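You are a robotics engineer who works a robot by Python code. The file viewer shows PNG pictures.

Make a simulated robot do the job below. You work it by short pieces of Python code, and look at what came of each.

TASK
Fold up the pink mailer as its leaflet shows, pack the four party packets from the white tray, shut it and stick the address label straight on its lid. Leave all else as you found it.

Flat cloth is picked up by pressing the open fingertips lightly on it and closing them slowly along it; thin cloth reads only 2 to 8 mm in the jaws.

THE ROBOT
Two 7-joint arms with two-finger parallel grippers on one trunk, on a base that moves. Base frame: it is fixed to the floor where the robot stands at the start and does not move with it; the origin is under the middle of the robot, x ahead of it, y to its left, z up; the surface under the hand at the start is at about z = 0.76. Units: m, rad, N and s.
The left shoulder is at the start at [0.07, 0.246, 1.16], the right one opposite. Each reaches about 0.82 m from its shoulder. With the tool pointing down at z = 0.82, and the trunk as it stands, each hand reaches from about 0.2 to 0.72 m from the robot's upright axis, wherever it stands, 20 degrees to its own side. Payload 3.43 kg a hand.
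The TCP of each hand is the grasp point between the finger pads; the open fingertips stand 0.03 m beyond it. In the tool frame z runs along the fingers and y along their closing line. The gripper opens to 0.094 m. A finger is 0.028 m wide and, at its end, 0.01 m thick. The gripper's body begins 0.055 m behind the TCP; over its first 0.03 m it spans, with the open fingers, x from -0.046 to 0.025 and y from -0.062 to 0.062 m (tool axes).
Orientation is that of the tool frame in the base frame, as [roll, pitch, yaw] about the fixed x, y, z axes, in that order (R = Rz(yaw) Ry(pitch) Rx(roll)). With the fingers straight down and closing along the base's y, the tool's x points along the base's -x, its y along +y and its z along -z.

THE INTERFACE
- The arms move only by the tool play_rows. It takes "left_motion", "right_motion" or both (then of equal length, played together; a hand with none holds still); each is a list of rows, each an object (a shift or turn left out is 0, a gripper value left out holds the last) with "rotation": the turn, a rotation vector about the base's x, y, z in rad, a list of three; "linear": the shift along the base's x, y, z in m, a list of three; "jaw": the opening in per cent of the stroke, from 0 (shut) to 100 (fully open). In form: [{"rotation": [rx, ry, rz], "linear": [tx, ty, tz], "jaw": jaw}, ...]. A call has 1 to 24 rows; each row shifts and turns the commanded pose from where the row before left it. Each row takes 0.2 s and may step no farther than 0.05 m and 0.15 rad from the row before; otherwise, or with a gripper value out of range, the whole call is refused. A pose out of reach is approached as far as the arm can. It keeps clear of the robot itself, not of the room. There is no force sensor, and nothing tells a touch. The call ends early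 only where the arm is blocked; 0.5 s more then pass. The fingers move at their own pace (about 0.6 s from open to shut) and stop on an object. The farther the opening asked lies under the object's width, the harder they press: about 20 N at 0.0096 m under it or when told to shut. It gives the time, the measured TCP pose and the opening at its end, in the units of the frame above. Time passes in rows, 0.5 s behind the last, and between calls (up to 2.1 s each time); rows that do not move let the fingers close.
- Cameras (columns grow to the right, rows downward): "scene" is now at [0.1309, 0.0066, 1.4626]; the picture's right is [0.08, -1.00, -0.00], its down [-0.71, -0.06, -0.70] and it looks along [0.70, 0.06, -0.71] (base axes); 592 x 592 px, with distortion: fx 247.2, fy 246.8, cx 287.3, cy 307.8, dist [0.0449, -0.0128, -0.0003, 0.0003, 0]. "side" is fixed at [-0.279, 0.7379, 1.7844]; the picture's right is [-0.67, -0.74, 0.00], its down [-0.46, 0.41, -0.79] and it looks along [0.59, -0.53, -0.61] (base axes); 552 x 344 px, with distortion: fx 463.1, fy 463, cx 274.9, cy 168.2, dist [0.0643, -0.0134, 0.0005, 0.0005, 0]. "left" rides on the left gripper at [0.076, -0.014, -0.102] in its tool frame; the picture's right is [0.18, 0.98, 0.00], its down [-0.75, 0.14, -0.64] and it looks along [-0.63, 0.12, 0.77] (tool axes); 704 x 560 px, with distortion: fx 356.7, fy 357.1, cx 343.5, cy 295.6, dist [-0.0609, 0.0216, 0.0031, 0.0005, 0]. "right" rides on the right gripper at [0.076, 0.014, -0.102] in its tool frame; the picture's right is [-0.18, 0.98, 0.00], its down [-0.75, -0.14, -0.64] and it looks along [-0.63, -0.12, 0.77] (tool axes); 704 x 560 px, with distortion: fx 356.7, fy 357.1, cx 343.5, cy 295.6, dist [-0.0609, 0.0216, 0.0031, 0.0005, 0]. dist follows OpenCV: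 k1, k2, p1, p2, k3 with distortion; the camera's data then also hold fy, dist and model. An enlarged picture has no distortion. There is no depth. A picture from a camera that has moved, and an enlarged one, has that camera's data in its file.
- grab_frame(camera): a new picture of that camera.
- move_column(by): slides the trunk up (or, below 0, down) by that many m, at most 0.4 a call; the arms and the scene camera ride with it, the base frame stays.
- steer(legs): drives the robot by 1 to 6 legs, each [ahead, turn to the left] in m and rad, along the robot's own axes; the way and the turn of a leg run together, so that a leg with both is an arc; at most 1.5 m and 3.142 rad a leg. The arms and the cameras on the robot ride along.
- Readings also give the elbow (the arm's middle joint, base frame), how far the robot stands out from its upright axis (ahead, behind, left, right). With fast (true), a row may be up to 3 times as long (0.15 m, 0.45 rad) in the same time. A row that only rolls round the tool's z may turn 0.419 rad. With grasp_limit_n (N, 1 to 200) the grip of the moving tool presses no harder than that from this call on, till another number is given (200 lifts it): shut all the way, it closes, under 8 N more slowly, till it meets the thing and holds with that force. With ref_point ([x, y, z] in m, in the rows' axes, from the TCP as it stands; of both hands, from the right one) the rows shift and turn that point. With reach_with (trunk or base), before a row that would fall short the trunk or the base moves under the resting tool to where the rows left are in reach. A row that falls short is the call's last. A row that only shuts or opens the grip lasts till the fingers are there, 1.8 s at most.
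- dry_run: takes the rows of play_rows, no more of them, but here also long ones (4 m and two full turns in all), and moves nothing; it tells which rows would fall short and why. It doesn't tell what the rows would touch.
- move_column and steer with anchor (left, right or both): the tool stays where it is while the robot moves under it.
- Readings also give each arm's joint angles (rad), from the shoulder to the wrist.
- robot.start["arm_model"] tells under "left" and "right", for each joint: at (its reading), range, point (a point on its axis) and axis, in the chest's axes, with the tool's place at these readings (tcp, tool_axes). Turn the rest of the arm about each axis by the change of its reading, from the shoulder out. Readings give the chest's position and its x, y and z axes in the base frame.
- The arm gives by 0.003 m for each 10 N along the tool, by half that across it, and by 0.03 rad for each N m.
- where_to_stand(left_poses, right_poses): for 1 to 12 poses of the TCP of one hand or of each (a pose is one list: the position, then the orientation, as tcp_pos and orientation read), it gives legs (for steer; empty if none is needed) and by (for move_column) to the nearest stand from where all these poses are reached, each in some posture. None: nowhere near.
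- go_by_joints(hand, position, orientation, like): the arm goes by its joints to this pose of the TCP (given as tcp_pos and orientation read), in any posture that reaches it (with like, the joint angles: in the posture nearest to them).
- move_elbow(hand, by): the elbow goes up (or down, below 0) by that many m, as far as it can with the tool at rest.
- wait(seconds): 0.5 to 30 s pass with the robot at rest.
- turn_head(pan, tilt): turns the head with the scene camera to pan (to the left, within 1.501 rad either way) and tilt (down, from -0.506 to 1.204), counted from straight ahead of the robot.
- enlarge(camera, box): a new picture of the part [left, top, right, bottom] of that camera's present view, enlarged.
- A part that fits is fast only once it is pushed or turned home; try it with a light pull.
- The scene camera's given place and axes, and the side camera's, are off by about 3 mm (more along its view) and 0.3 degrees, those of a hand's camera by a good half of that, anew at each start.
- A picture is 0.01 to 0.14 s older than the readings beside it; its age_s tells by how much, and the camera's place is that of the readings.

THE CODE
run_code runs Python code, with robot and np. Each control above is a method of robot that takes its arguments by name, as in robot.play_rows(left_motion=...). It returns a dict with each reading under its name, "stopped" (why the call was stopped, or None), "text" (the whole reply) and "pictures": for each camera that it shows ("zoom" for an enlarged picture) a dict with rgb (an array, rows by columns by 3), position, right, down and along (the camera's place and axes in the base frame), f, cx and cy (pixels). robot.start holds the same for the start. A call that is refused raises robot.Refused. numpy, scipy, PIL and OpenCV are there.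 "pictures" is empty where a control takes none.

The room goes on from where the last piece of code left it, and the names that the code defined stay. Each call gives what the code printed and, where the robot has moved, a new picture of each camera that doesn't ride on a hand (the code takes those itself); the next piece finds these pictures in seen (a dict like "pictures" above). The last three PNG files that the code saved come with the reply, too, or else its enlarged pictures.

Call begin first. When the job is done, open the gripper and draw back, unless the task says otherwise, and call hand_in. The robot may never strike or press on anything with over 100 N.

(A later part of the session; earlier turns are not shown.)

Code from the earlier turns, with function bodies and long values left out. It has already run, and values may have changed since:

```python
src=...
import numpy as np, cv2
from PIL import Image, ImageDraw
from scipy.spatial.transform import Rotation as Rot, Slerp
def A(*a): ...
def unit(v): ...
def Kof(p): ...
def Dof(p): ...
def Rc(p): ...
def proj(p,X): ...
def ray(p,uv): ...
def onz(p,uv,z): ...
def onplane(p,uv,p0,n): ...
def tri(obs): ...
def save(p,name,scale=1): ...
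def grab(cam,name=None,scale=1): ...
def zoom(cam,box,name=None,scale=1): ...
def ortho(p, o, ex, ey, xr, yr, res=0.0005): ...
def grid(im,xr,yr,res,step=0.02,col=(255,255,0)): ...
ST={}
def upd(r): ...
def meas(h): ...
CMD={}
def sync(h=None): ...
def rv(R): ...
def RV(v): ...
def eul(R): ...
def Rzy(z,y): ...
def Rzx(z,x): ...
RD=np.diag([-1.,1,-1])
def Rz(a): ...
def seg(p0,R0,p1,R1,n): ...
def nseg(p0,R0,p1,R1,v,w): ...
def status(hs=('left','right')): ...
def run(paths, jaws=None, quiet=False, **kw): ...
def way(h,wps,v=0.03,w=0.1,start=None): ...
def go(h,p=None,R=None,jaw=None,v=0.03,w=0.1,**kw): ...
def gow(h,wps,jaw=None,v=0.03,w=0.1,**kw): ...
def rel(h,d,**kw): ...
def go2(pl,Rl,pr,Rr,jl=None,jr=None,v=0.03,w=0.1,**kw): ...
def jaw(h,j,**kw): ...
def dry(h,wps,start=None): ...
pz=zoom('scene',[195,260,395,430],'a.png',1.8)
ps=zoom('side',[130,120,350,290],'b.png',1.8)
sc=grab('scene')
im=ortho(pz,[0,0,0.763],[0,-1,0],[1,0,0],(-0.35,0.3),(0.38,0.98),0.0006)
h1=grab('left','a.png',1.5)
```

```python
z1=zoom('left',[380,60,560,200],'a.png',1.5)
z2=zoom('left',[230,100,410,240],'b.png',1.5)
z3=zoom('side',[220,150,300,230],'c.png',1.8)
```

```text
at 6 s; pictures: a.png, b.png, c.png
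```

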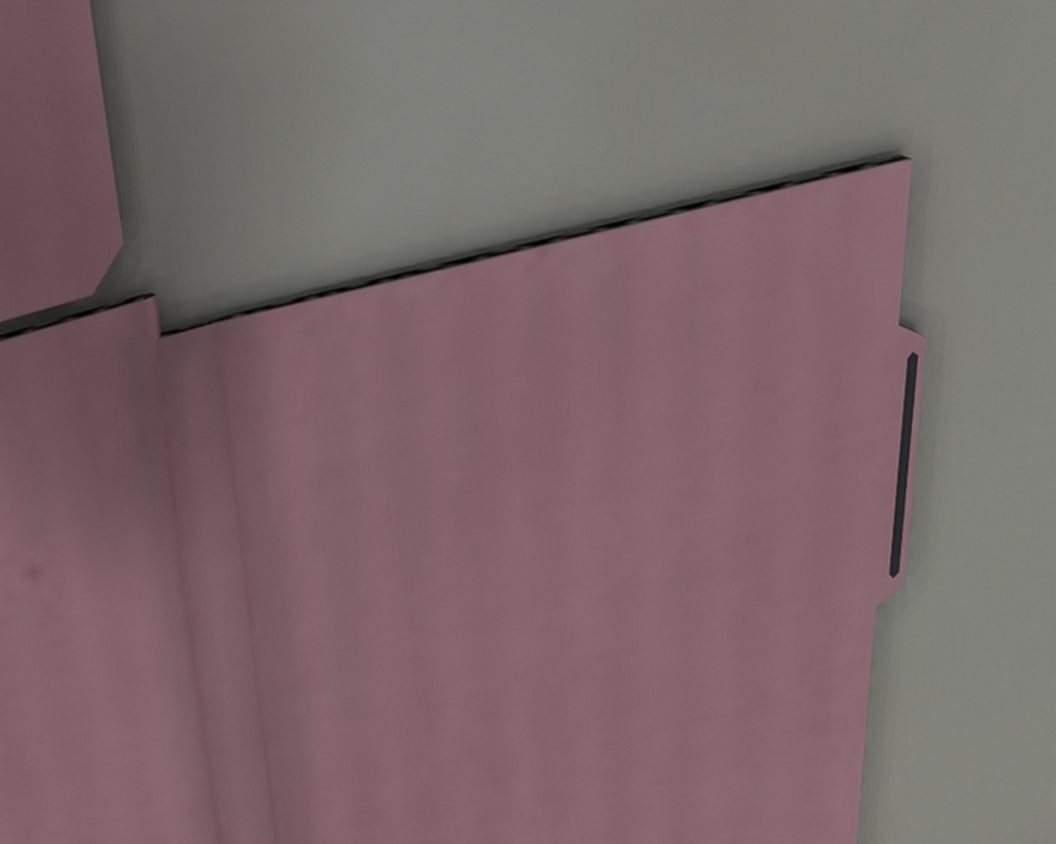

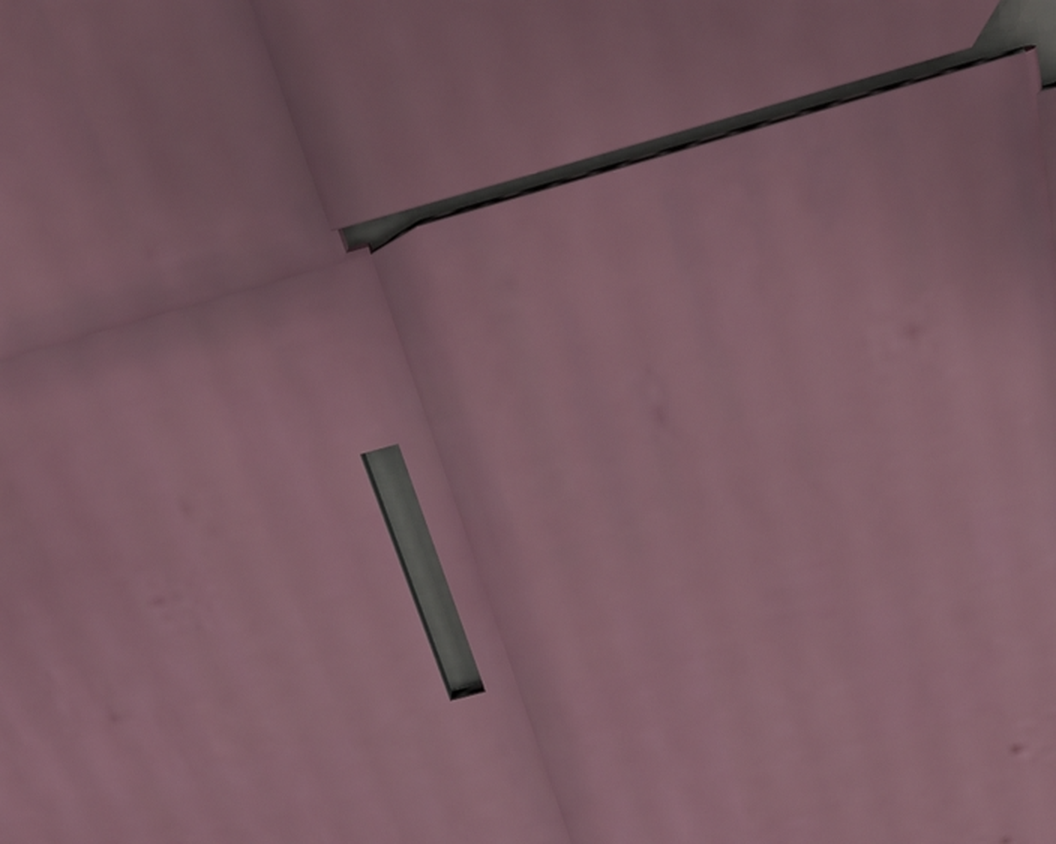

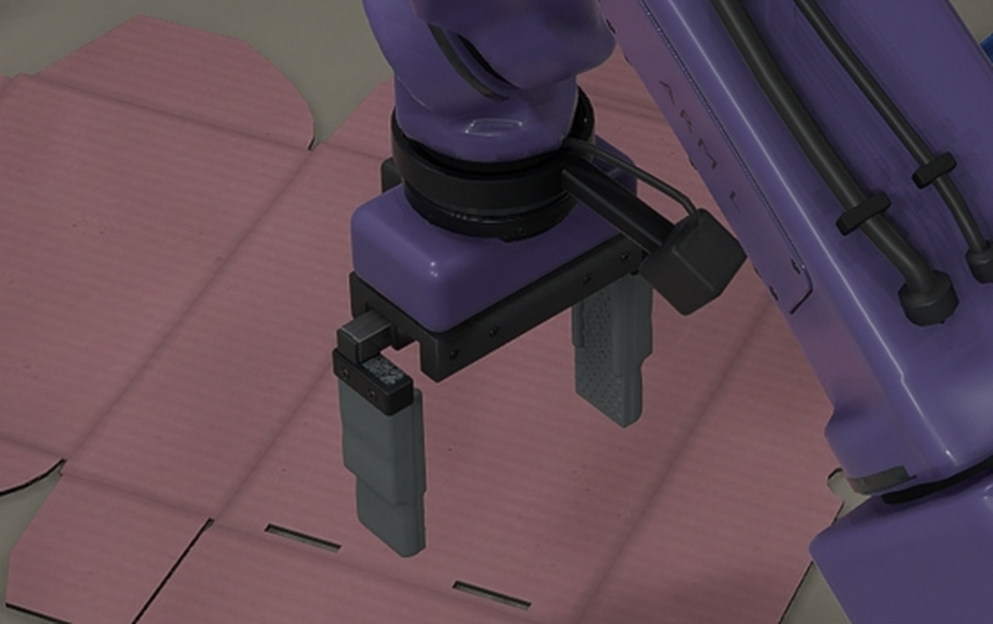

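```python
go('left',[0.40,0.12,0.90])
h2=grab('left')
go('left',[0.42,0.18,1.0])
go('left',[0.42,0.30,1.1])
go('right',[0.45,-0.10,1.0])
go('right',[0.50,-0.10,0.90])
h3=grab('right','a.png',1.5)
go('right',[0.62,-0.05,0.92])
h4=grab('right','b.png',1.5)
save(h2,'c.png',1.5)
```

```text
left pos [0.3991 0.1198 0.8995] err mm [-0.9 -0.2 -0.5] rot err [-0.001 -0.002 -0.001] open 0.0941 q [2.503, 0.007, 0.396, 2.122, -0.394, -0.553, 0.948] elb [0.2649, 0.2356, 1.3754]
left pos [0.4193 0.1795 1.0005] err mm [-0.7 -0.5  0.5] rot err [-0.003  0.    -0.001] open 0.0941 q [2.761, 0.257, 0.325, 2.131, -0.267, -0.906, 0.836] elb [0.2011, 0.3103, 1.4108]
left pos [0.4194 0.2981 1.1012] err mm [-0.6 -1.9  1.2] rot err [-0.001 -0.002 -0.001] open 0.0941 q [2.96, 0.895, 0.351, 2.049, -0.435, -1.637, 1.087] elb [0.1307, 0.4681, 1.3384]
right pos [ 0.4483 -0.1002  1.0002] err mm [-1.7 -0.2  0.2] rot err [-0.004  0.001 -0.002] open 0.0938 q [2.728, -0.169, 0.33, 1.925, 0.258, -0.901, 0.592] elb [0.2083, -0.1834, 1.4075]
right pos [ 0.4995 -0.1003  0.9   ] err mm [-0.5 -0.3  0. ] rot err [-0.002  0.001 -0.002] open 0.0938 q [2.365, -0.234, 0.23, 1.696, 0.195, -0.747, 0.518] elb [0.2885, -0.1717, 1.3394]
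right pos [ 0.6184 -0.0492  0.9207] err mm [-1.6  0.8  0.7] rot err [-0.002  0.003 -0.002] open 0.0938 q [1.995, -0.244, 0.267, 0.93, 0.182, -1.25, 0.759] elb [0.3359, -0.1704, 1.2499]
at 16 s; pictures: scene, side, a.png, b.png, c.png
```

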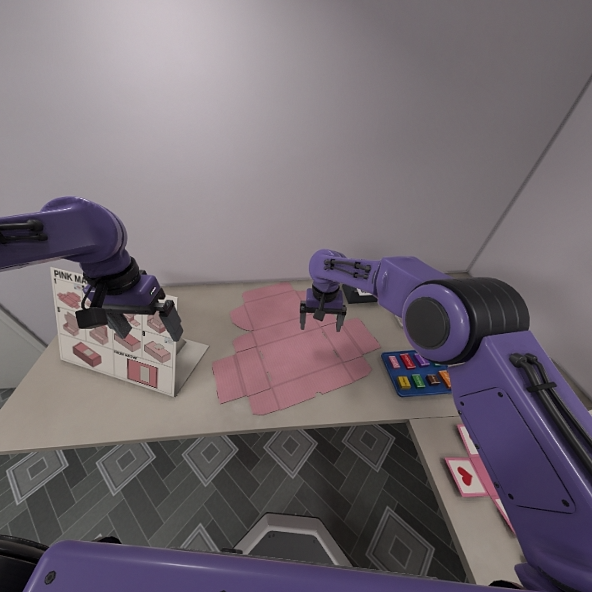

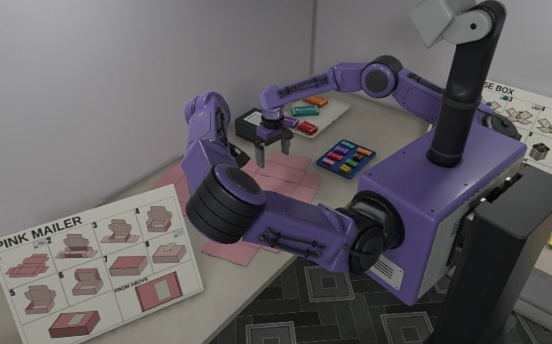

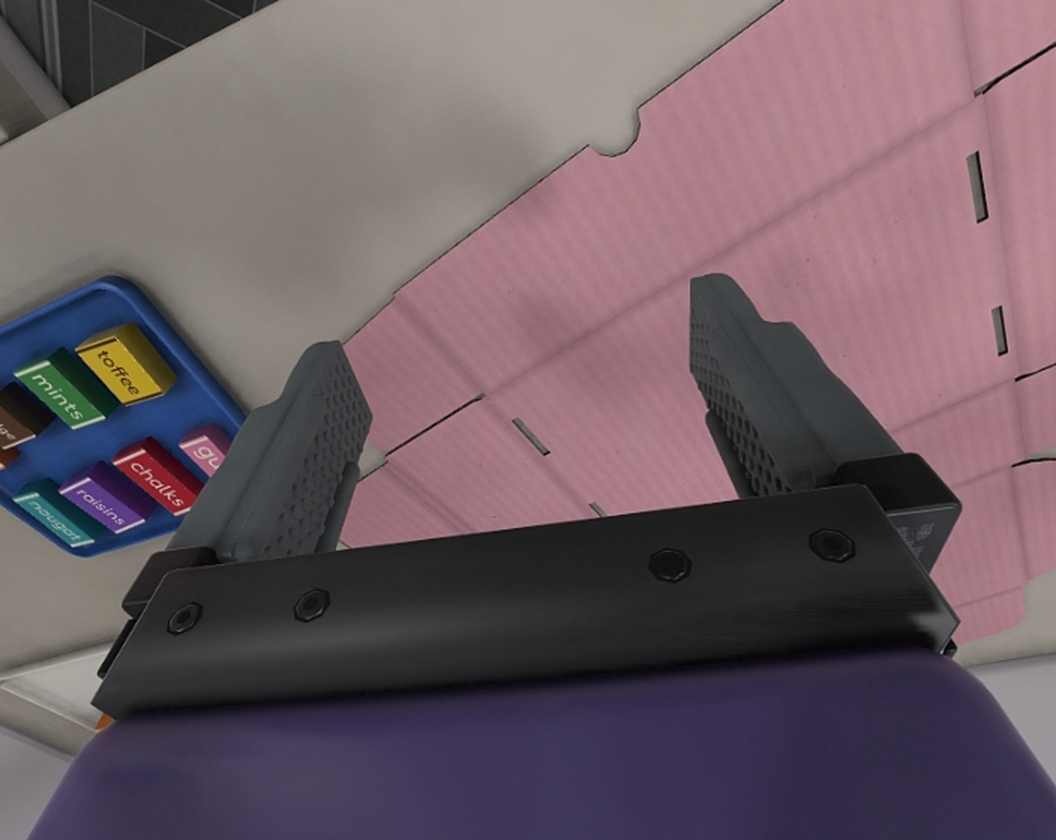

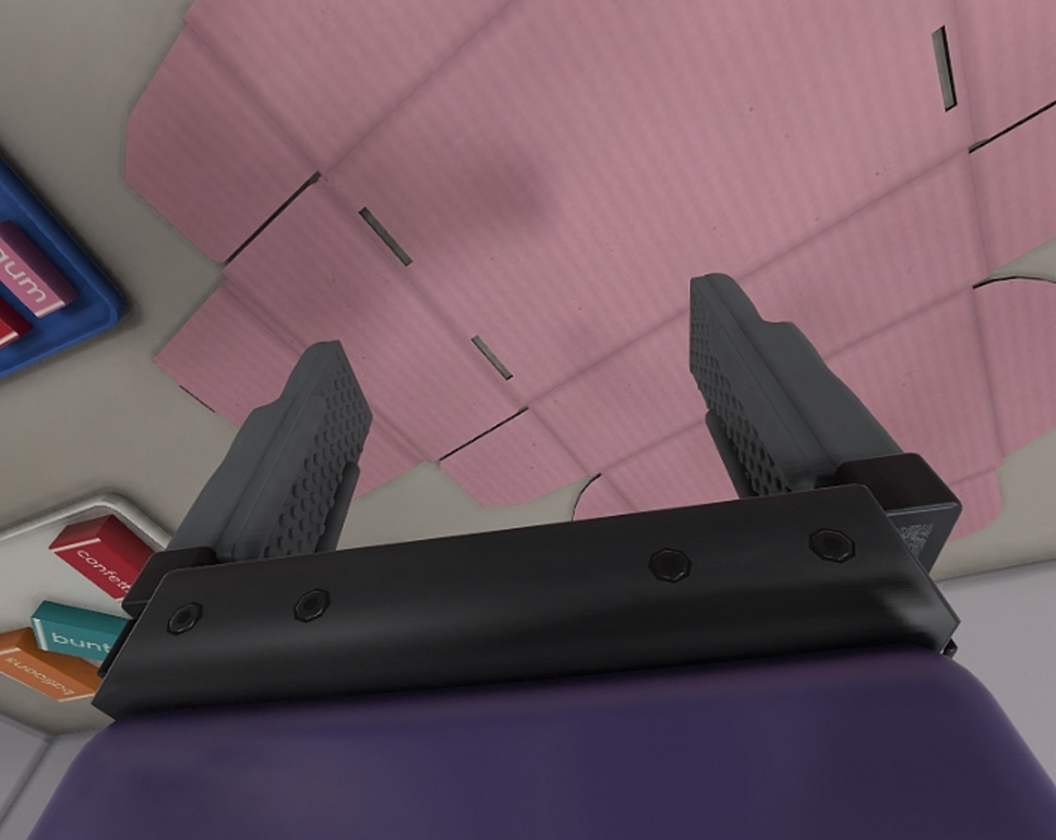

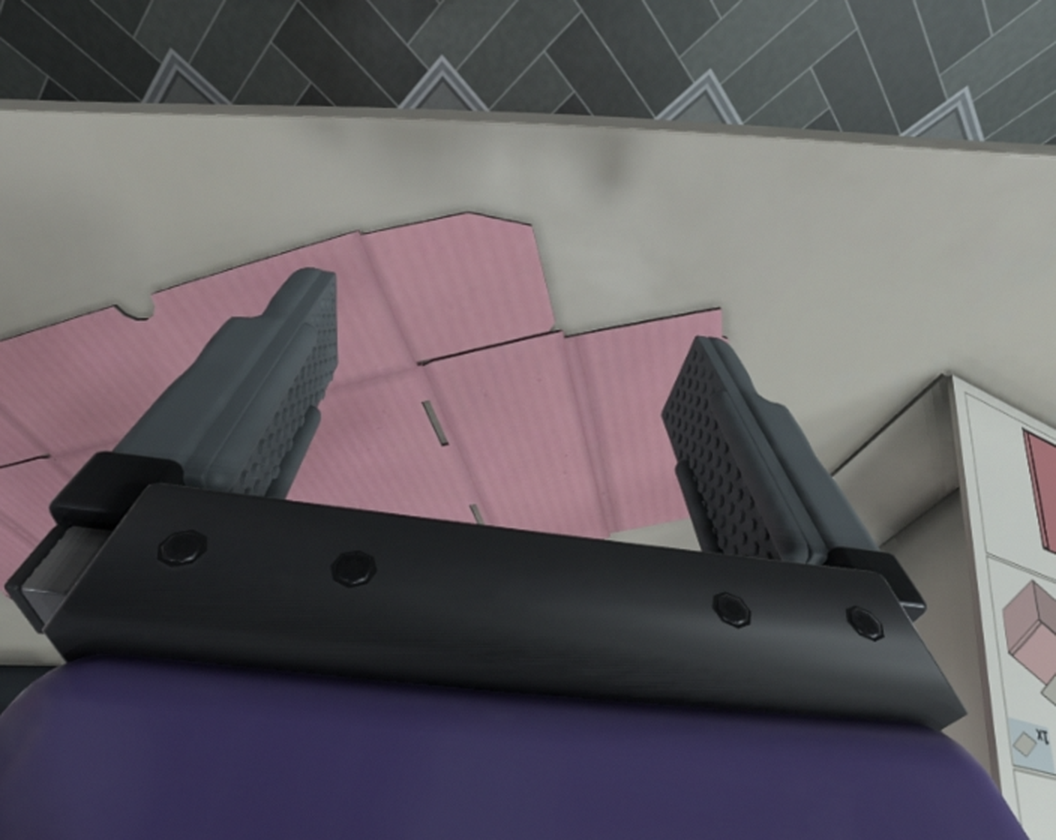

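```python
def T(*o): 
    X,e=tri([(p,A(uv)/s) for p,uv,s in o]); return X,(e*1000).round(1)
print('slot FL front',T((h1,(441.5,261),1.5),(h2,(425.5,402),1.5),(h3,(973,153),1.5)))
print('slot FL back',T((h1,(463,323),1.5),(h2,(444,445),1.5),(h3,(982,221),1.5)))
print('slot BL back',T((h1,(507,448),1.5),(h3,(1002,354),1.5),(h4,(951,109),1.5)))
print('slot FR',T((h3,(516,421),1.5),(h4,(363,210),1.5),(h1,(37,378),1.5)))
print('inner L corner',T((h1,(803,129),1.5),(h2,(721,309),1.5)))
print('outer L corner',T((h1,(609,161),1.5),(h2,(562,332),1.5)))
print('front wall L corner',T((h1,(362,11),1.5),(h2,(358,233),1.5)))
print('front wall notch',T((h1,(109,104),1.5),(h2,(153,294),1.5),(h3,(639,108),1.5)))
print('front wall R',T((h3,(393,295),1.5),(h4,(183,20),1.5)))
th=np.radians(25.7); BO=A(0.603,0.008,0.764); BU=A(np.sin(th),-np.cos(th),0); BV=A(np.cos(th),np.sin(th),0)
xr=(-0.3,0.3); yr=(-0.18,0.4)
save(grid(ortho(pz,BO,BU,BV,xr,yr,0.0005),xr,yr,0.0005),'a.png')
xr=(-0.3,0.05); yr=(-0.18,0.16)
save(grid(ortho(h1,BO,BU,BV,xr,yr,0.0003),xr,yr,0.0003),'b.png')
xr=(-0.15,0.3); yr=(-0.18,0.2)
save(grid(ortho(h4,BO,BU,BV,xr,yr,0.0004),xr,yr,0.0004),'c.png')
```

```text
slot FL front (array([0.498 , 0.0885, 0.7658]), array([1.5, 0.3, 1.6]))
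slot FL back (array([0.5273, 0.1018, 0.7655]), array([1.6, 0.7, 2. ]))
slot BL back (array([0.6041, 0.1387, 0.764 ]), array([2.5, 0.6, 2. ]))
slot FR (array([ 0.5989, -0.1187,  0.7674]), array([1.3, 1.9, 3. ]))
inner L corner (array([0.4155, 0.2221, 0.7674]), array([0.4, 0.4]))
outer L corner (array([0.4419, 0.1505, 0.7679]), array([0.2, 0.2]))
front wall L corner (array([0.4106, 0.0522, 0.7687]), array([0., 0.]))
front wall notch (array([ 0.458 , -0.045 ,  0.7663]), array([2.2, 1.2, 3.1]))
front wall R (array([ 0.5186, -0.1626,  0.7632]), array([0.5, 0.5]))
at 16 s; pictures: a.png, b.png, c.png
```

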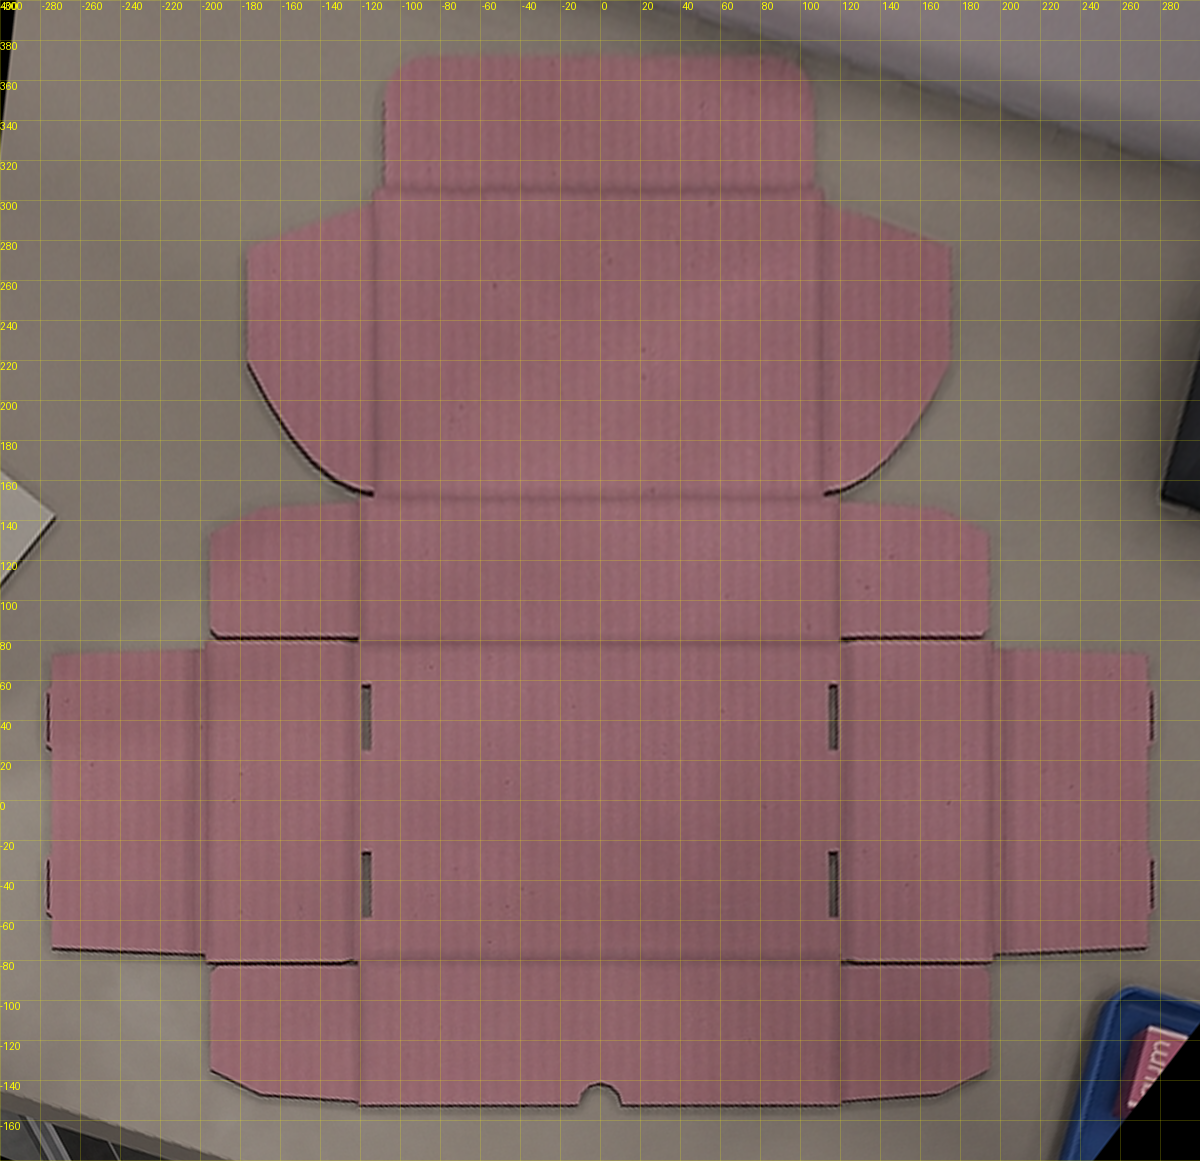

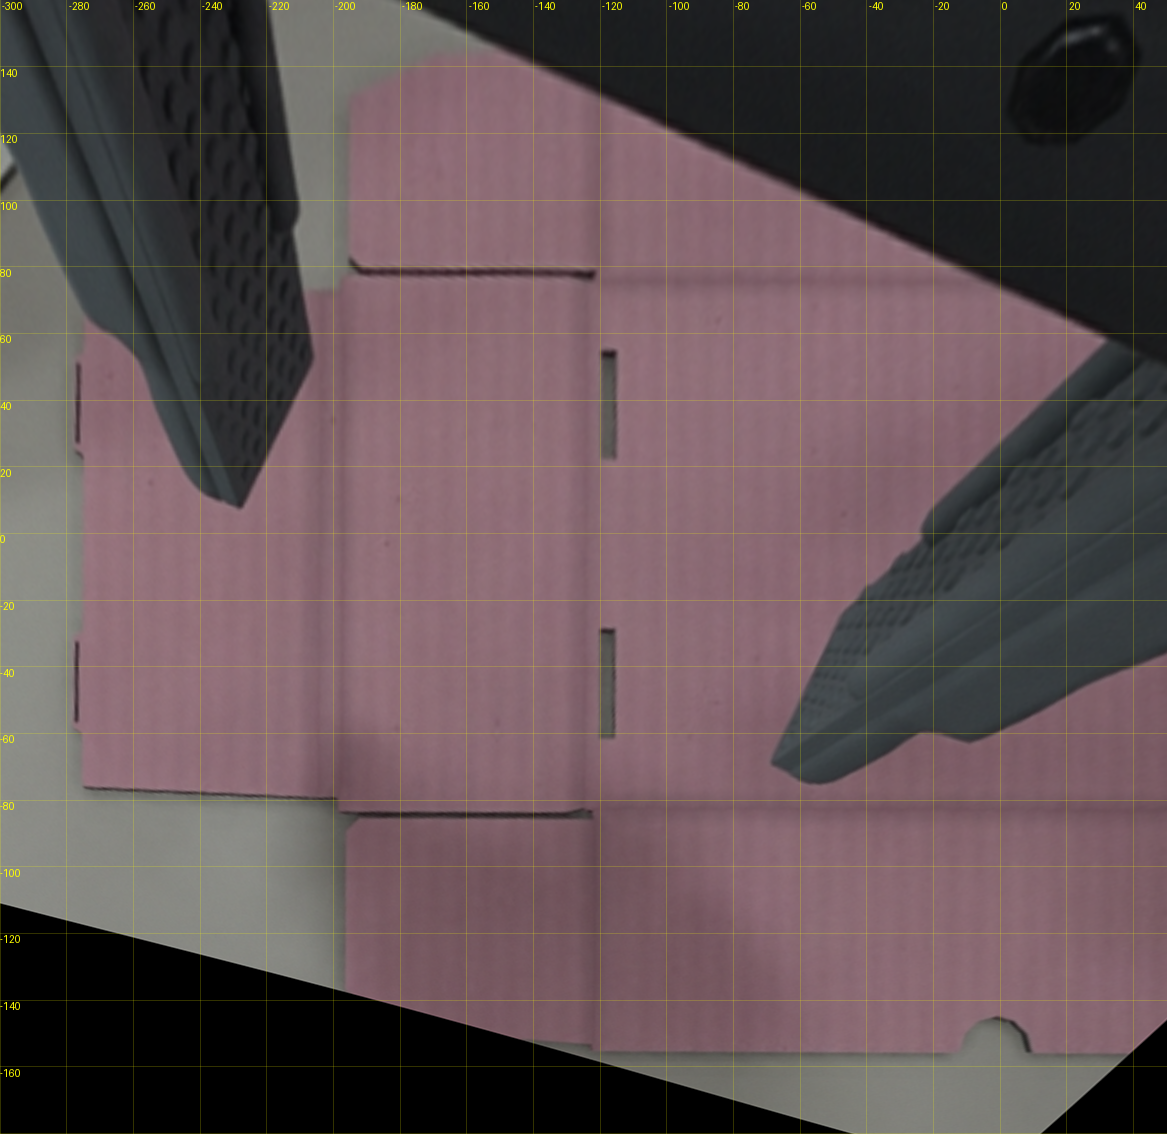

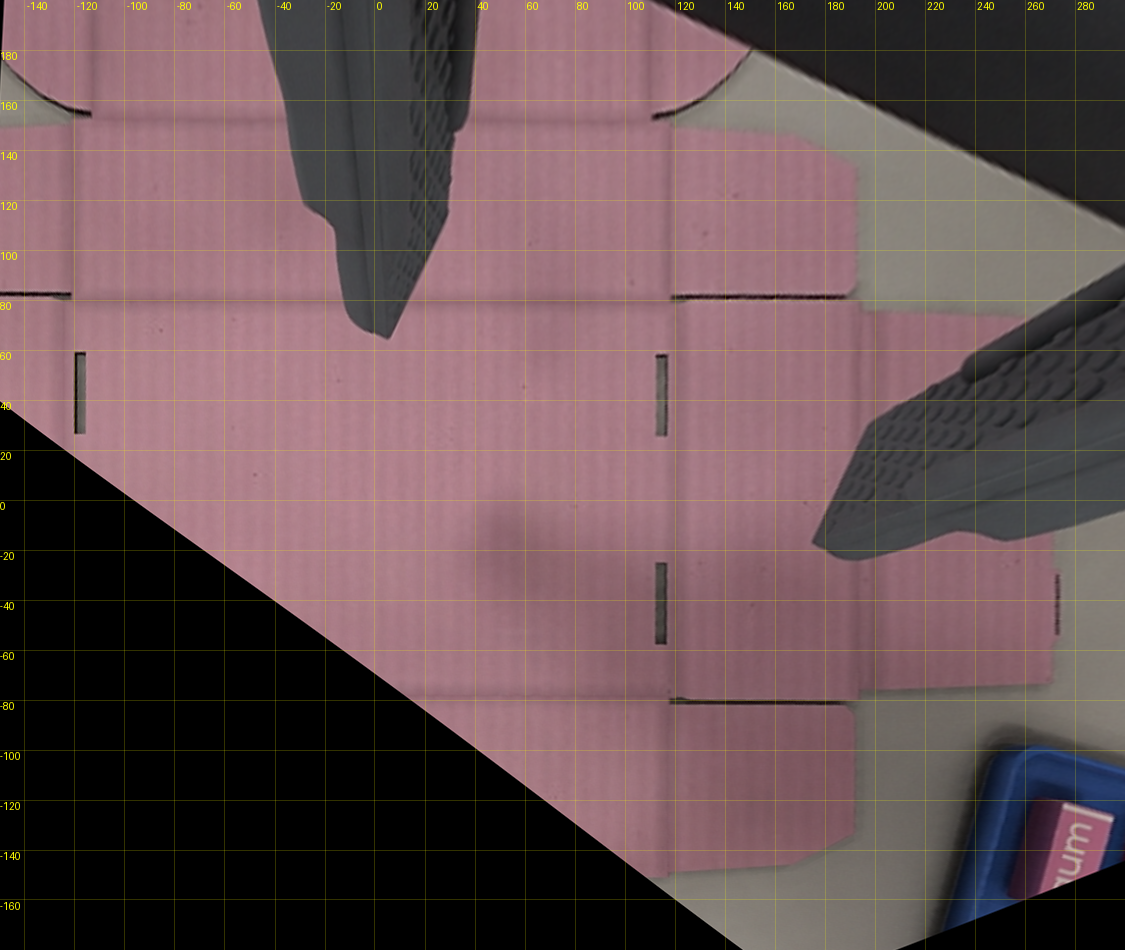

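```python
src2=r'''
BOX={'o':A(0.603,0.008,0.764),'th':np.radians(25.7)}
def BR():
    t=BOX['th']; return np.c_[[np.sin(t),-np.cos(t),0],[np.cos(t),np.sin(t),0],[0,0,1]]
def B(u,v,z): return BOX['o']+BR()@A(u,v,z)/1000.
def toB(p): return (np.array(p)-BOX['o'])@BR()*1000
def Bd(u,v,z): return BR()@A(u,v,z)
def Rdn(deg): return Rz(BOX['th']+np.radians(deg))@RD   # 0: camera on the -v side; +90: camera on +u side; -90: on -u side
def Ru(deg): return RV(Bd(1,0,0)*np.radians(deg))
def Rv(deg): return RV(Bd(0,1,0)*np.radians(deg))
SL=[(-116.8,-41.7),(-116.8,41.7),(116.8,-41.7),(116.8,41.7)]
def slots(p):
    out={}
    for i,(u,v) in enumerate(SL):
        c=B(u,v,0); 
        if (c-p['position'])@p['along']<0.05: continue
        uv=proj(p,[B(u+a,v+b,0) for a in(-10,10) for b in(-25,25)]); H,W=p['rgb'].shape[:2]
        if uv.min()<2 or uv[:,0].max()>W-3 or uv[:,1].max()>H-3: continue
        res=0.0002; im=ortho(p,c,Bd(1,0,0),Bd(0,1,0),(-0.010,0.010),(-0.025,0.025),res).astype(float)
        s=im[...,0]-im[...,1]; m=np.median(s)
        if m<15: continue
        k=(s<m*0.5).astype(np.uint8)
        n,lab,st,cen=cv2.connectedComponentsWithStats(k)
        if n<2: continue
        j=1+np.argmax(st[1:,4]); x,y,w,h,a=st[j]
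        if not(14<w<36 and 145<h<180) or x==0 or y==0: continue
        X=c+Bd(1,0,0)*(-0.010+cen[j][0]*res)+Bd(0,1,0)*(0.025-cen[j][1]*res)
        out[i]=proj(p,X)[0]
    return out
'''
open('lib2.py','w').write(src2); exec(src2)
VW={'left':[h1,h2],'right':[h3,h4]}
for pos,yaw,tilt in [((30,0,200),45,0),((30,0,200),90,0),((20,10,170),130,0),((0,-20,160),90,15),((0,-30,200),0,0),((20,-30,180),-35,0)]:
    R=Rdn(yaw); R=RV(R[:,1]*np.radians(tilt))@R
    ok=go('right',B(*pos),R,quiet=True); p=grab('right'); VW['right'].append(p); print(ok,ST['right_joint angles'],slots(p).keys())
go('right',[0.42,-0.25,1.03],RD)
```

```text
True [2.004, -0.187, 0.515, 0.876, -0.023, -1.407, -0.276] dict_keys([1, 3])
True [1.958, -0.113, 0.681, 0.885, -0.211, -1.45, -0.967] dict_keys([0, 1])
True [1.822, -0.131, 0.782, 0.768, -0.337, -1.485, -1.628] dict_keys([0, 2])
True [1.997, -0.269, 0.588, 1.028, -0.391, -1.358, -0.757] dict_keys([0, 1, 3])
True [2.164, -0.213, 0.475, 1.14, 0.023, -1.243, 0.499] dict_keys([0, 2, 3])
True [2.138, -0.234, 0.382, 1.133, 0.091, -1.192, 1.018] dict_keys([1, 2, 3])
right pos [ 0.4179 -0.2512  1.0291] err mm [-2.1 -1.2 -0.9] rot err [ 0.004 -0.001 -0.001] open 0.0938 q [2.916, 0.307, 0.11, 2.15, -0.176, -0.977, 0.604] elb [0.161, -0.3299, 1.423]
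at 33 s; pictures: scene, side
```

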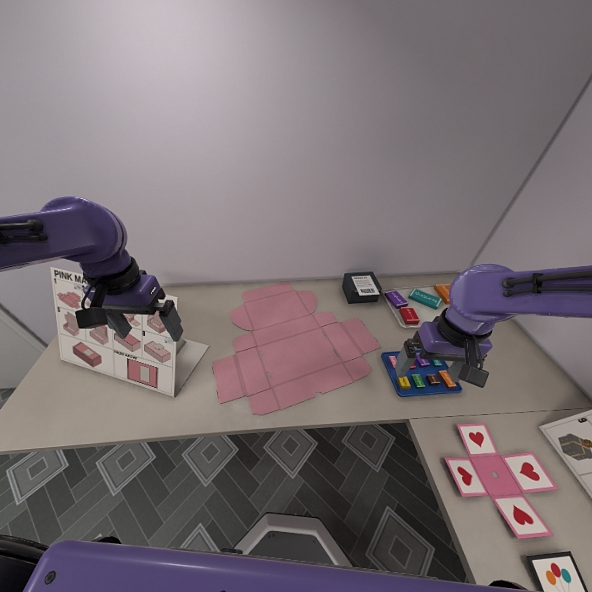

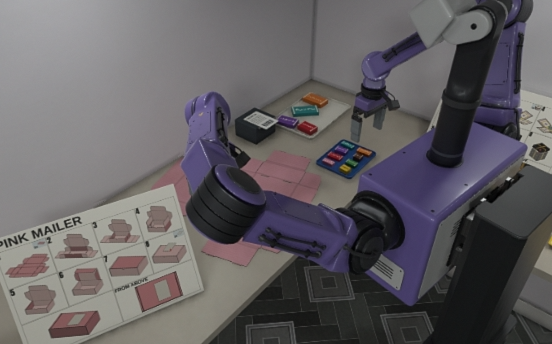

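```python
go('left',[0.48,0.12,1.06],quiet=True)
for pos,yaw,tilt in [((0,-30,200),0,0),((-20,-30,180),35,0),((-30,0,200),-45,0),((-30,0,200),-90,0),((-20,10,170),-130,0),((0,-20,160),-90,15)]:
    R=Rdn(yaw); R=RV(R[:,1]*np.radians(tilt))@R
    ok=go('left',B(*pos),R,quiet=True); p=grab('left'); VW['left'].append(p); print(ok,ST['left_joint angles'],slots(p).keys())
from scipy.optimize import least_squares
def corr(p,c):
    q=dict(p); M=Rc(p); U,_,Vt=np.linalg.svd(M); M=U@Vt
    q['position']=p['position']+c[:3]@M; M2=RV(c[3:]).T@M
    q['right'],q['down'],q['along']=M2; return q
OBS=[(h,p,slots(p)) for h in VW for p in VW[h]]
OBS+= [('scene',pz,slots(pz))]
print(OBS[-1][2])
def res(x):
    o=x[:3]; t=x[3]; su,sv=x[4:6]; C={'left':x[6:12],'right':x[12:18],'scene':x[18:24]}
    Rb=np.c_[[np.sin(t),-np.cos(t),0],[np.cos(t),np.sin(t),0],[0,0,1]]; out=[]
    for h,p,s in OBS:
        q=corr(p,C[h])
        for i,uv in s.items():
            X=o+Rb@A(np.sign(SL[i][0])*su,np.sign(SL[i][1])*sv,0)
            out+=list((proj(q,X)[0]-uv)/p['f']*np.linalg.norm(X-p['position'])/0.0007)
    for h in C: out+=list(C[h][:3]/(0.003 if h=='scene' else 0.002))+list(C[h][3:]/(0.005 if h=='scene' else 0.003))
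    return np.array(out)
x0=np.r_[BOX['o'],BOX['th'],0.1168,0.0417,np.zeros(18)]
s=least_squares(res,x0,x_scale=0.001); print(s.x[:6],np.degrees(s.x[3])); print(s.x[6:].reshape(3,6)*1000); print(np.std(res(x0)),np.std(s.fun)); print((s.fun*0.7).round(1))
```

```text
True [2.058, -0.106, 0.705, 1.096, -0.248, -1.347, 1.58] dict_keys([0, 1, 2])
True [2.117, -0.134, 0.564, 1.199, -0.155, -1.199, 2.072] dict_keys([0, 1, 3])
True [1.986, 0.052, 0.833, 1.122, -0.429, -1.415, 0.829] dict_keys([1, 3])
True [1.897, 0.115, 0.995, 1.117, -0.578, -1.511, 0.14] dict_keys([2, 3])
True [1.745, 0.093, 1.11, 0.997, -0.71, -1.56, -0.546] dict_keys([0, 2])
True [1.698, -0.237, 0.93, 0.625, -0.433, -1.883, 0.23] dict_keys([1, 2, 3])
{0: array([219.7914, 389.7833]), 1: array([196.5623, 326.5633]), 2: array([417.517 , 322.3018]), 3: array([383.7545, 267.8307])}
[0.6039 0.0093 0.7638 0.4478 0.1168 0.0416] 25.657362621651263
[[ 0.7419  2.9326  2.8625  1.664   2.5035 -2.1274]
 [-0.2268  1.5834 -0.046   1.5289 -0.0956 -1.7711]
 [-0.4946 -0.3455  0.4588  0.69   -0.497   0.9393]]
2.4519095110194926 0.840925405323724
[-0.2  1.2 -0.3  0.9  0.7  1.  -0.1 -0.1 -0.3 -0.4 -0.1 -0.9  0.4 -1.  -1.   1.2 -0.5  0.4 -0.2 -0.6  0.4  0.3  1.4  0.3 -0.  -0.3 -0.  -0.4 -0.2 -0.4 -0.1
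 -0.5  0.  -0.   0.1 -0.2 -0.1 -0.  -0.9  0.1 -0.6 -0.1 -1.1  0.4 -0.1  0.4 -0.2  0.2 -1.4 -0.2 -0.9 -1.6  0.8  0.3  1.3 -0.   0.6  0.7  0.7  1.  -0.5 -0.
  0.1  0.1 -0.9  0.4  1.3 -0.8  0.7 -0.2  0.9 -0.1  0.2 -1.2  0.1  0.7  0.2  0.5 -0.1 -0.2  0.1  0.2 -0.1  0.1  0.  -0.1  0.3  1.   1.   0.4  0.6 -0.5 -0.1
  0.6 -0.   0.4 -0.  -0.4 -0.1 -0.1  0.1  0.1 -0.1  0.1]
at 49 s; pictures: scene, side
```

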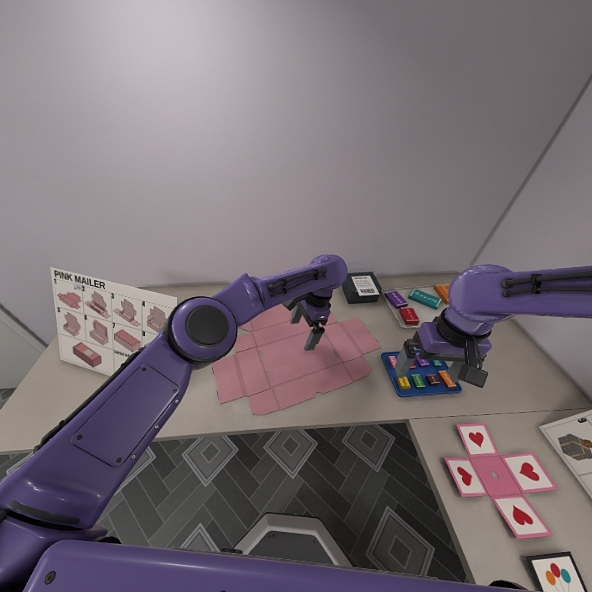

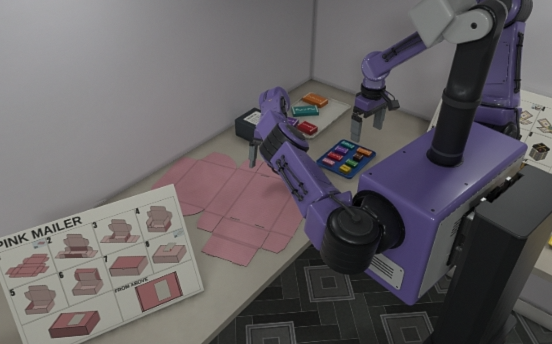

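```python
CAL={'left':s.x[6:12],'right':s.x[12:18],'scene':s.x[18:24],'side':np.zeros(6)}
BOX['o']=s.x[:3].copy(); BOX['th']=s.x[3]
def grab(cam,name=None,scale=1):
    p=corr(robot.grab_frame(camera=cam)['pictures'][cam],CAL[cam])
    if name: save(p,name,scale)
    return p
def zoom(cam,box,name=None,scale=1):
    p=corr(robot.enlarge(camera=cam,box=[int(round(b)) for b in box])['pictures']['zoom'],CAL[cam])
    if name: save(p,name,scale)
    return p
def zoomat(cam,X,half,name=None,scale=1):
    p=grab(cam); c=proj(p,X)[0]; H,W=p['rgb'].shape[:2]
    k=half*p['f']/((A(X)-p['position'])@p['along']); kw=k*max(1,W/H); kh=k
    cx=np.clip(c[0],kw,W-kw); cy=np.clip(c[1],kh,H-kh)
    return zoom(cam,[max(0,cx-kw),max(0,cy-kh),min(W,cx+kw),min(H,cy+kh)],name,scale)
go('left',B(-70,0,70),Rdn(-90),jaw=60)
go('left',B(-70,0,38),v=0.01)
for z in [35,33,32,31,30,29,28,27]:
    go('left',B(-70,0,z),quiet=True); print(z,toB(meas('left')[0]).round(1))
zoomat('scene',B(-70,0,30),0.08,'a.png',1.5)
zoomat('left',B(-70,0,0),0.04,'b.png',1.3)
```

```text
left pos [0.5713 0.0713 0.8328] err mm [-2.3 -1.1 -1. ] rot err [-0.001  0.001  0.005] open 0.0561 q [1.71, 0.182, 0.895, 1.199, -0.82, -1.218, 0.073] elb [0.3608, 0.2736, 1.1828]
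left pos [0.5725 0.072  0.8026] err mm [-1.1 -0.4  0.8] rot err [-0.002  0.003  0.005] open 0.0561 q [1.646, 0.15, 0.873, 1.138, -0.841, -1.171, 0.04] elb [0.3599, 0.2668, 1.1642]
35 [-70.3  -1.6  35. ]
33 [-69.7  -2.1  33. ]
32 [-69.6  -1.5  31.4]
31 [-70.1  -1.9  30.7]
30 [-70.1  -1.9  30.6]
29 [-70.2  -2.1  28.8]
28 [-70.1  -2.   28.4]
27 [-70.2  -2.1  28.4]
at 56 s; pictures: scene, side, a.png, b.png
```

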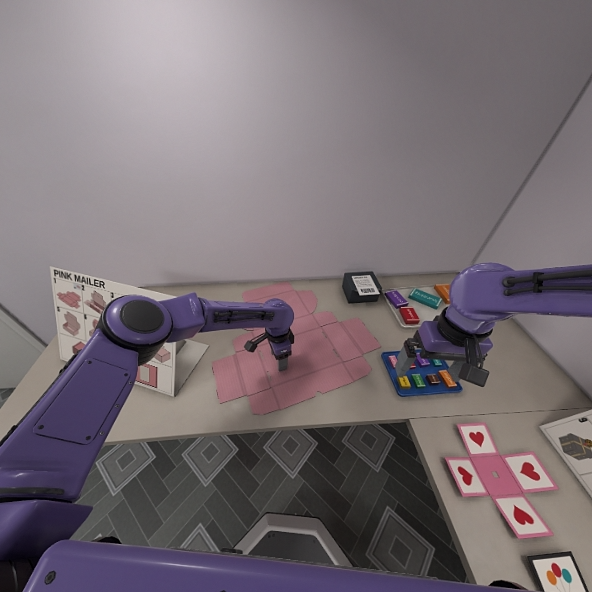

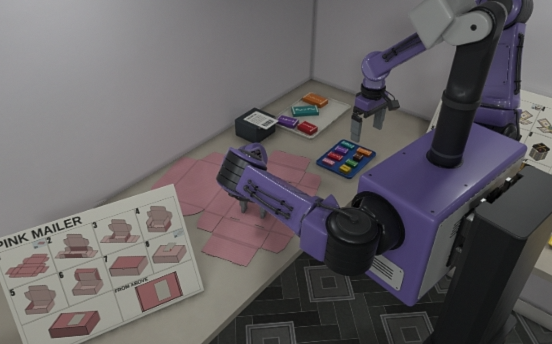

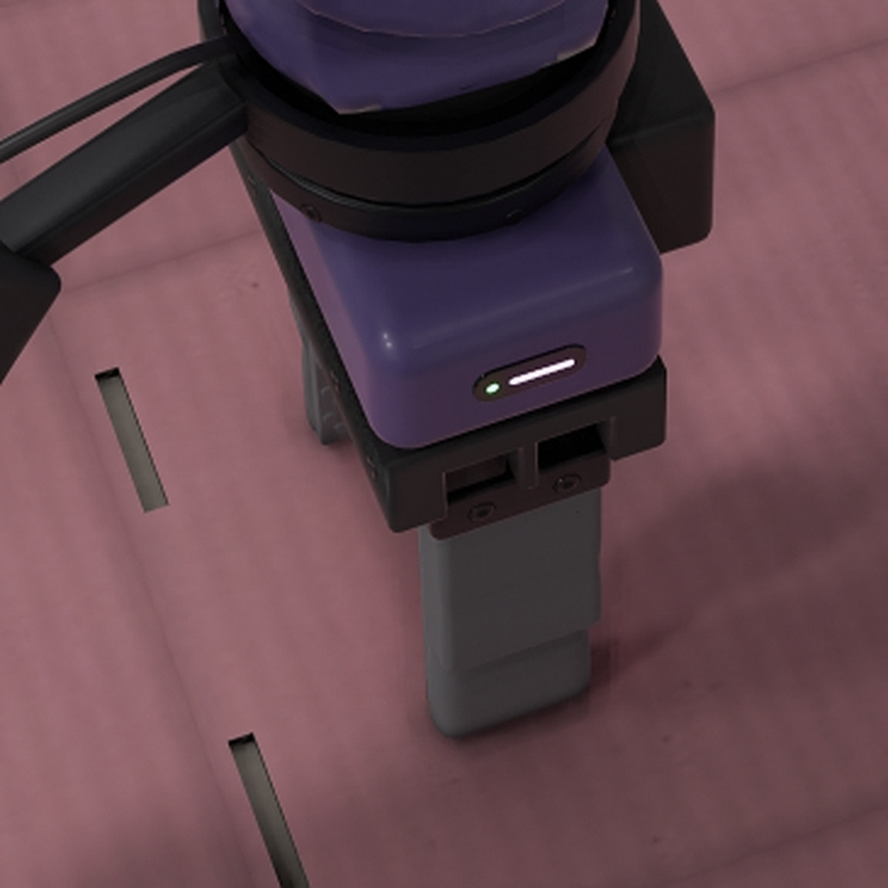

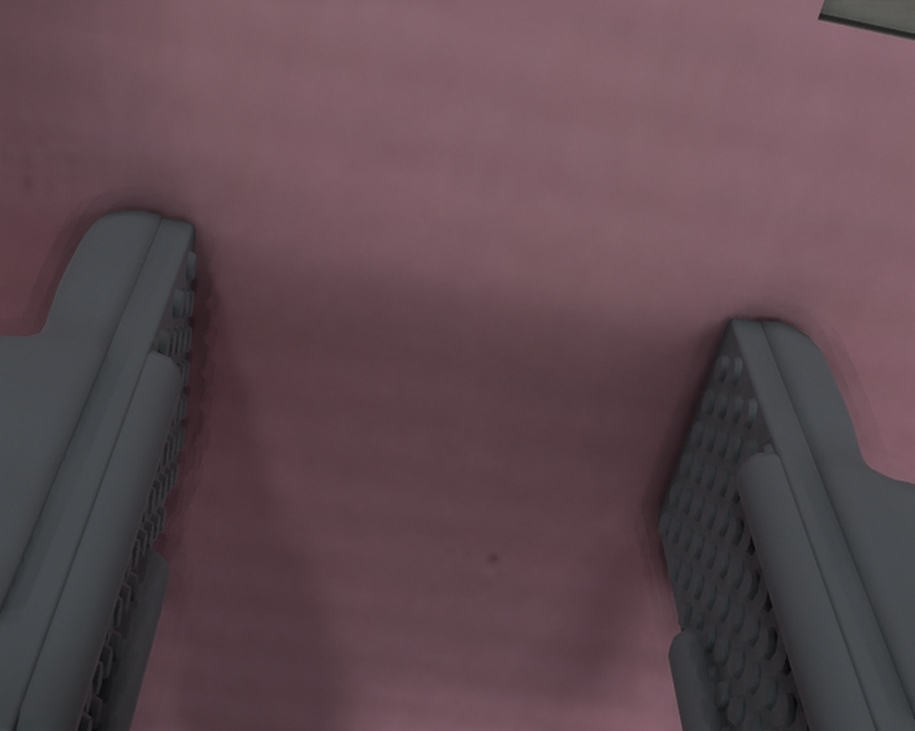

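```python
for z in [26,25,24,26]:
    go('left',B(-70,0,z),quiet=True); print(z,toB(meas('left')[0]).round(1))
CMD['left']=(CMD['left'][0]+A(-0.0014,-0.0006,0),CMD['left'][1])
CMD['right']=(CMD['right'][0]+A(-0.0014,-0.0003,0),CMD['right'][1])
# right hand: closing axis along v, tilted so that the rear finger is higher
Rr=Ru(5)@Rdn(90)
print(BR().T@Rr)
def tipTCP(tip,R,off):  # TCP so that tool point off (mm) is at tip
    return tip-R@A(off)/1000
go('right',tipTCP(B(70,-160,60),Rr,(0,-47,30)),Rr,jaw=100)
go('right',tipTCP(B(70,-160,8),Rr,(0,-47,30)),Rr,v=0.01)
zoomat('right',B(70,-153,0),0.03,'a.png',1.3)
```

```text
26 [-70.2  -2.1  28.4]
25 [-70.2  -2.1  28.3]
24 [-70.2  -2.1  28.3]
26 [-70.2  -2.1  28.3]
[[ 1.     -0.     -0.    ]
 [-0.     -0.9962  0.0872]
 [-0.     -0.0872 -0.9962]]
right pos [ 0.4433 -0.1471  0.8509] err mm [-2.1 -2.6  1.3] rot err [-0.005  0.001  0.001] open 0.0938 q [2.178, 0.354, 0.499, 1.993, -1.101, -0.693, -0.641] elb [0.3115, -0.3329, 1.2961]
right pos [ 0.444  -0.1448  0.7985] err mm [-1.4 -0.3  0.9] rot err [-0.003  0.001 -0.002] open 0.0938 q [2.047, 0.286, 0.463, 1.913, -1.225, -0.59, -0.583] elb [0.3332, -0.3158, 1.2643]
at 64 s; pictures: scene, side, a.png
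```

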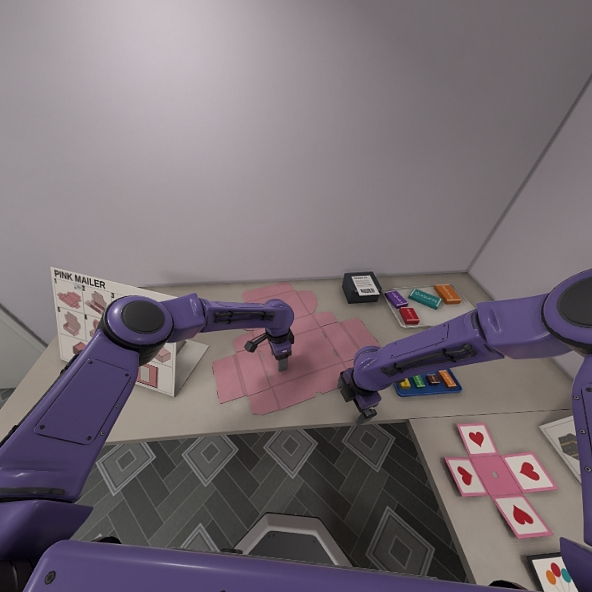

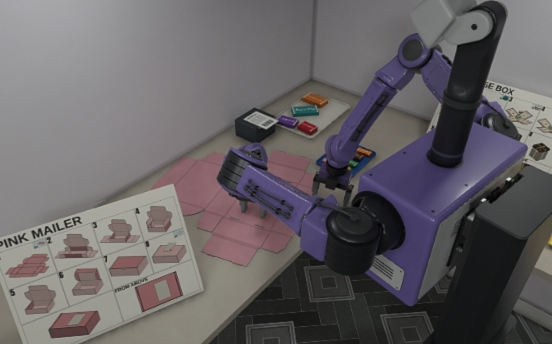

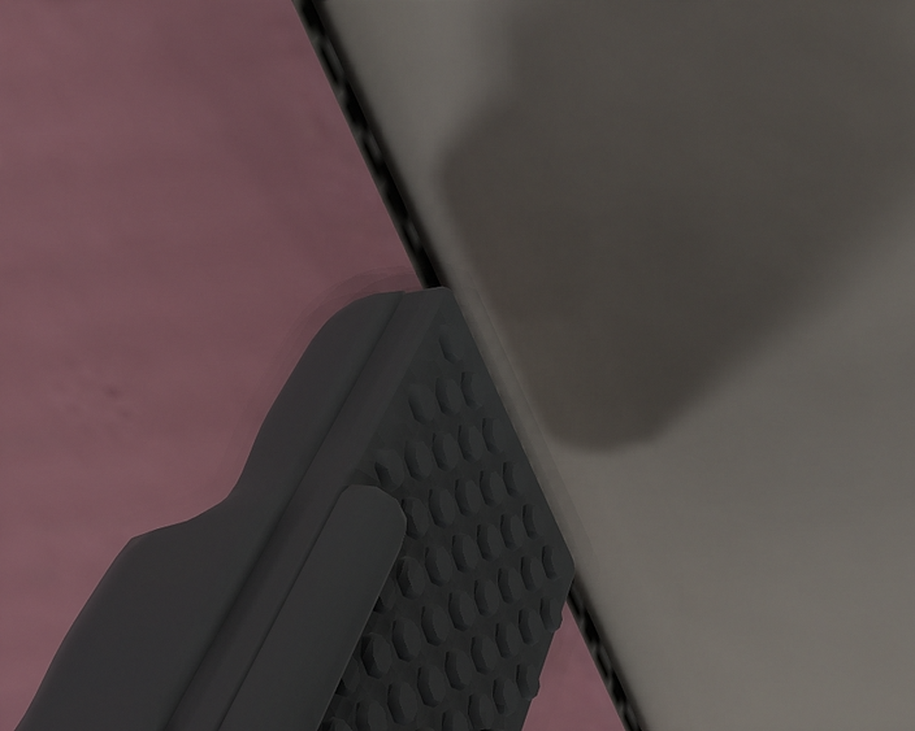

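```python
TIP=28.3
def tp(h,off):
    p,R=meas(h); return toB(p+R@A(off)/1000).round(1)
rel('right',[0,0,0.012],quiet=True)
go('right',tipTCP(B(70,-159,12),Rr,(0,47,TIP)),Rr,quiet=True)
for z in [4,1,0,-1,-2,-3,-4]:
    go('right',tipTCP(B(70,-159,z),Rr,(0,47,TIP)),Rr,quiet=True); print(z,tp('right',(0,47,TIP)))
zoomat('right',B(70,-153,0),0.03,'a.png',1.3)
```

```text
4 [  70.5 -158.7    4. ]
1 [  71.1 -160.3    1.8]
0 [  70.8 -160.5    1.3]
-1 [  71.2 -160.    -1.3]
-2 [  71.3 -160.    -1.5]
-3 [  71.2 -160.    -1.5]
-4 [  70.9 -160.6   -1.6]
at 71 s; pictures: scene, side, a.png
```

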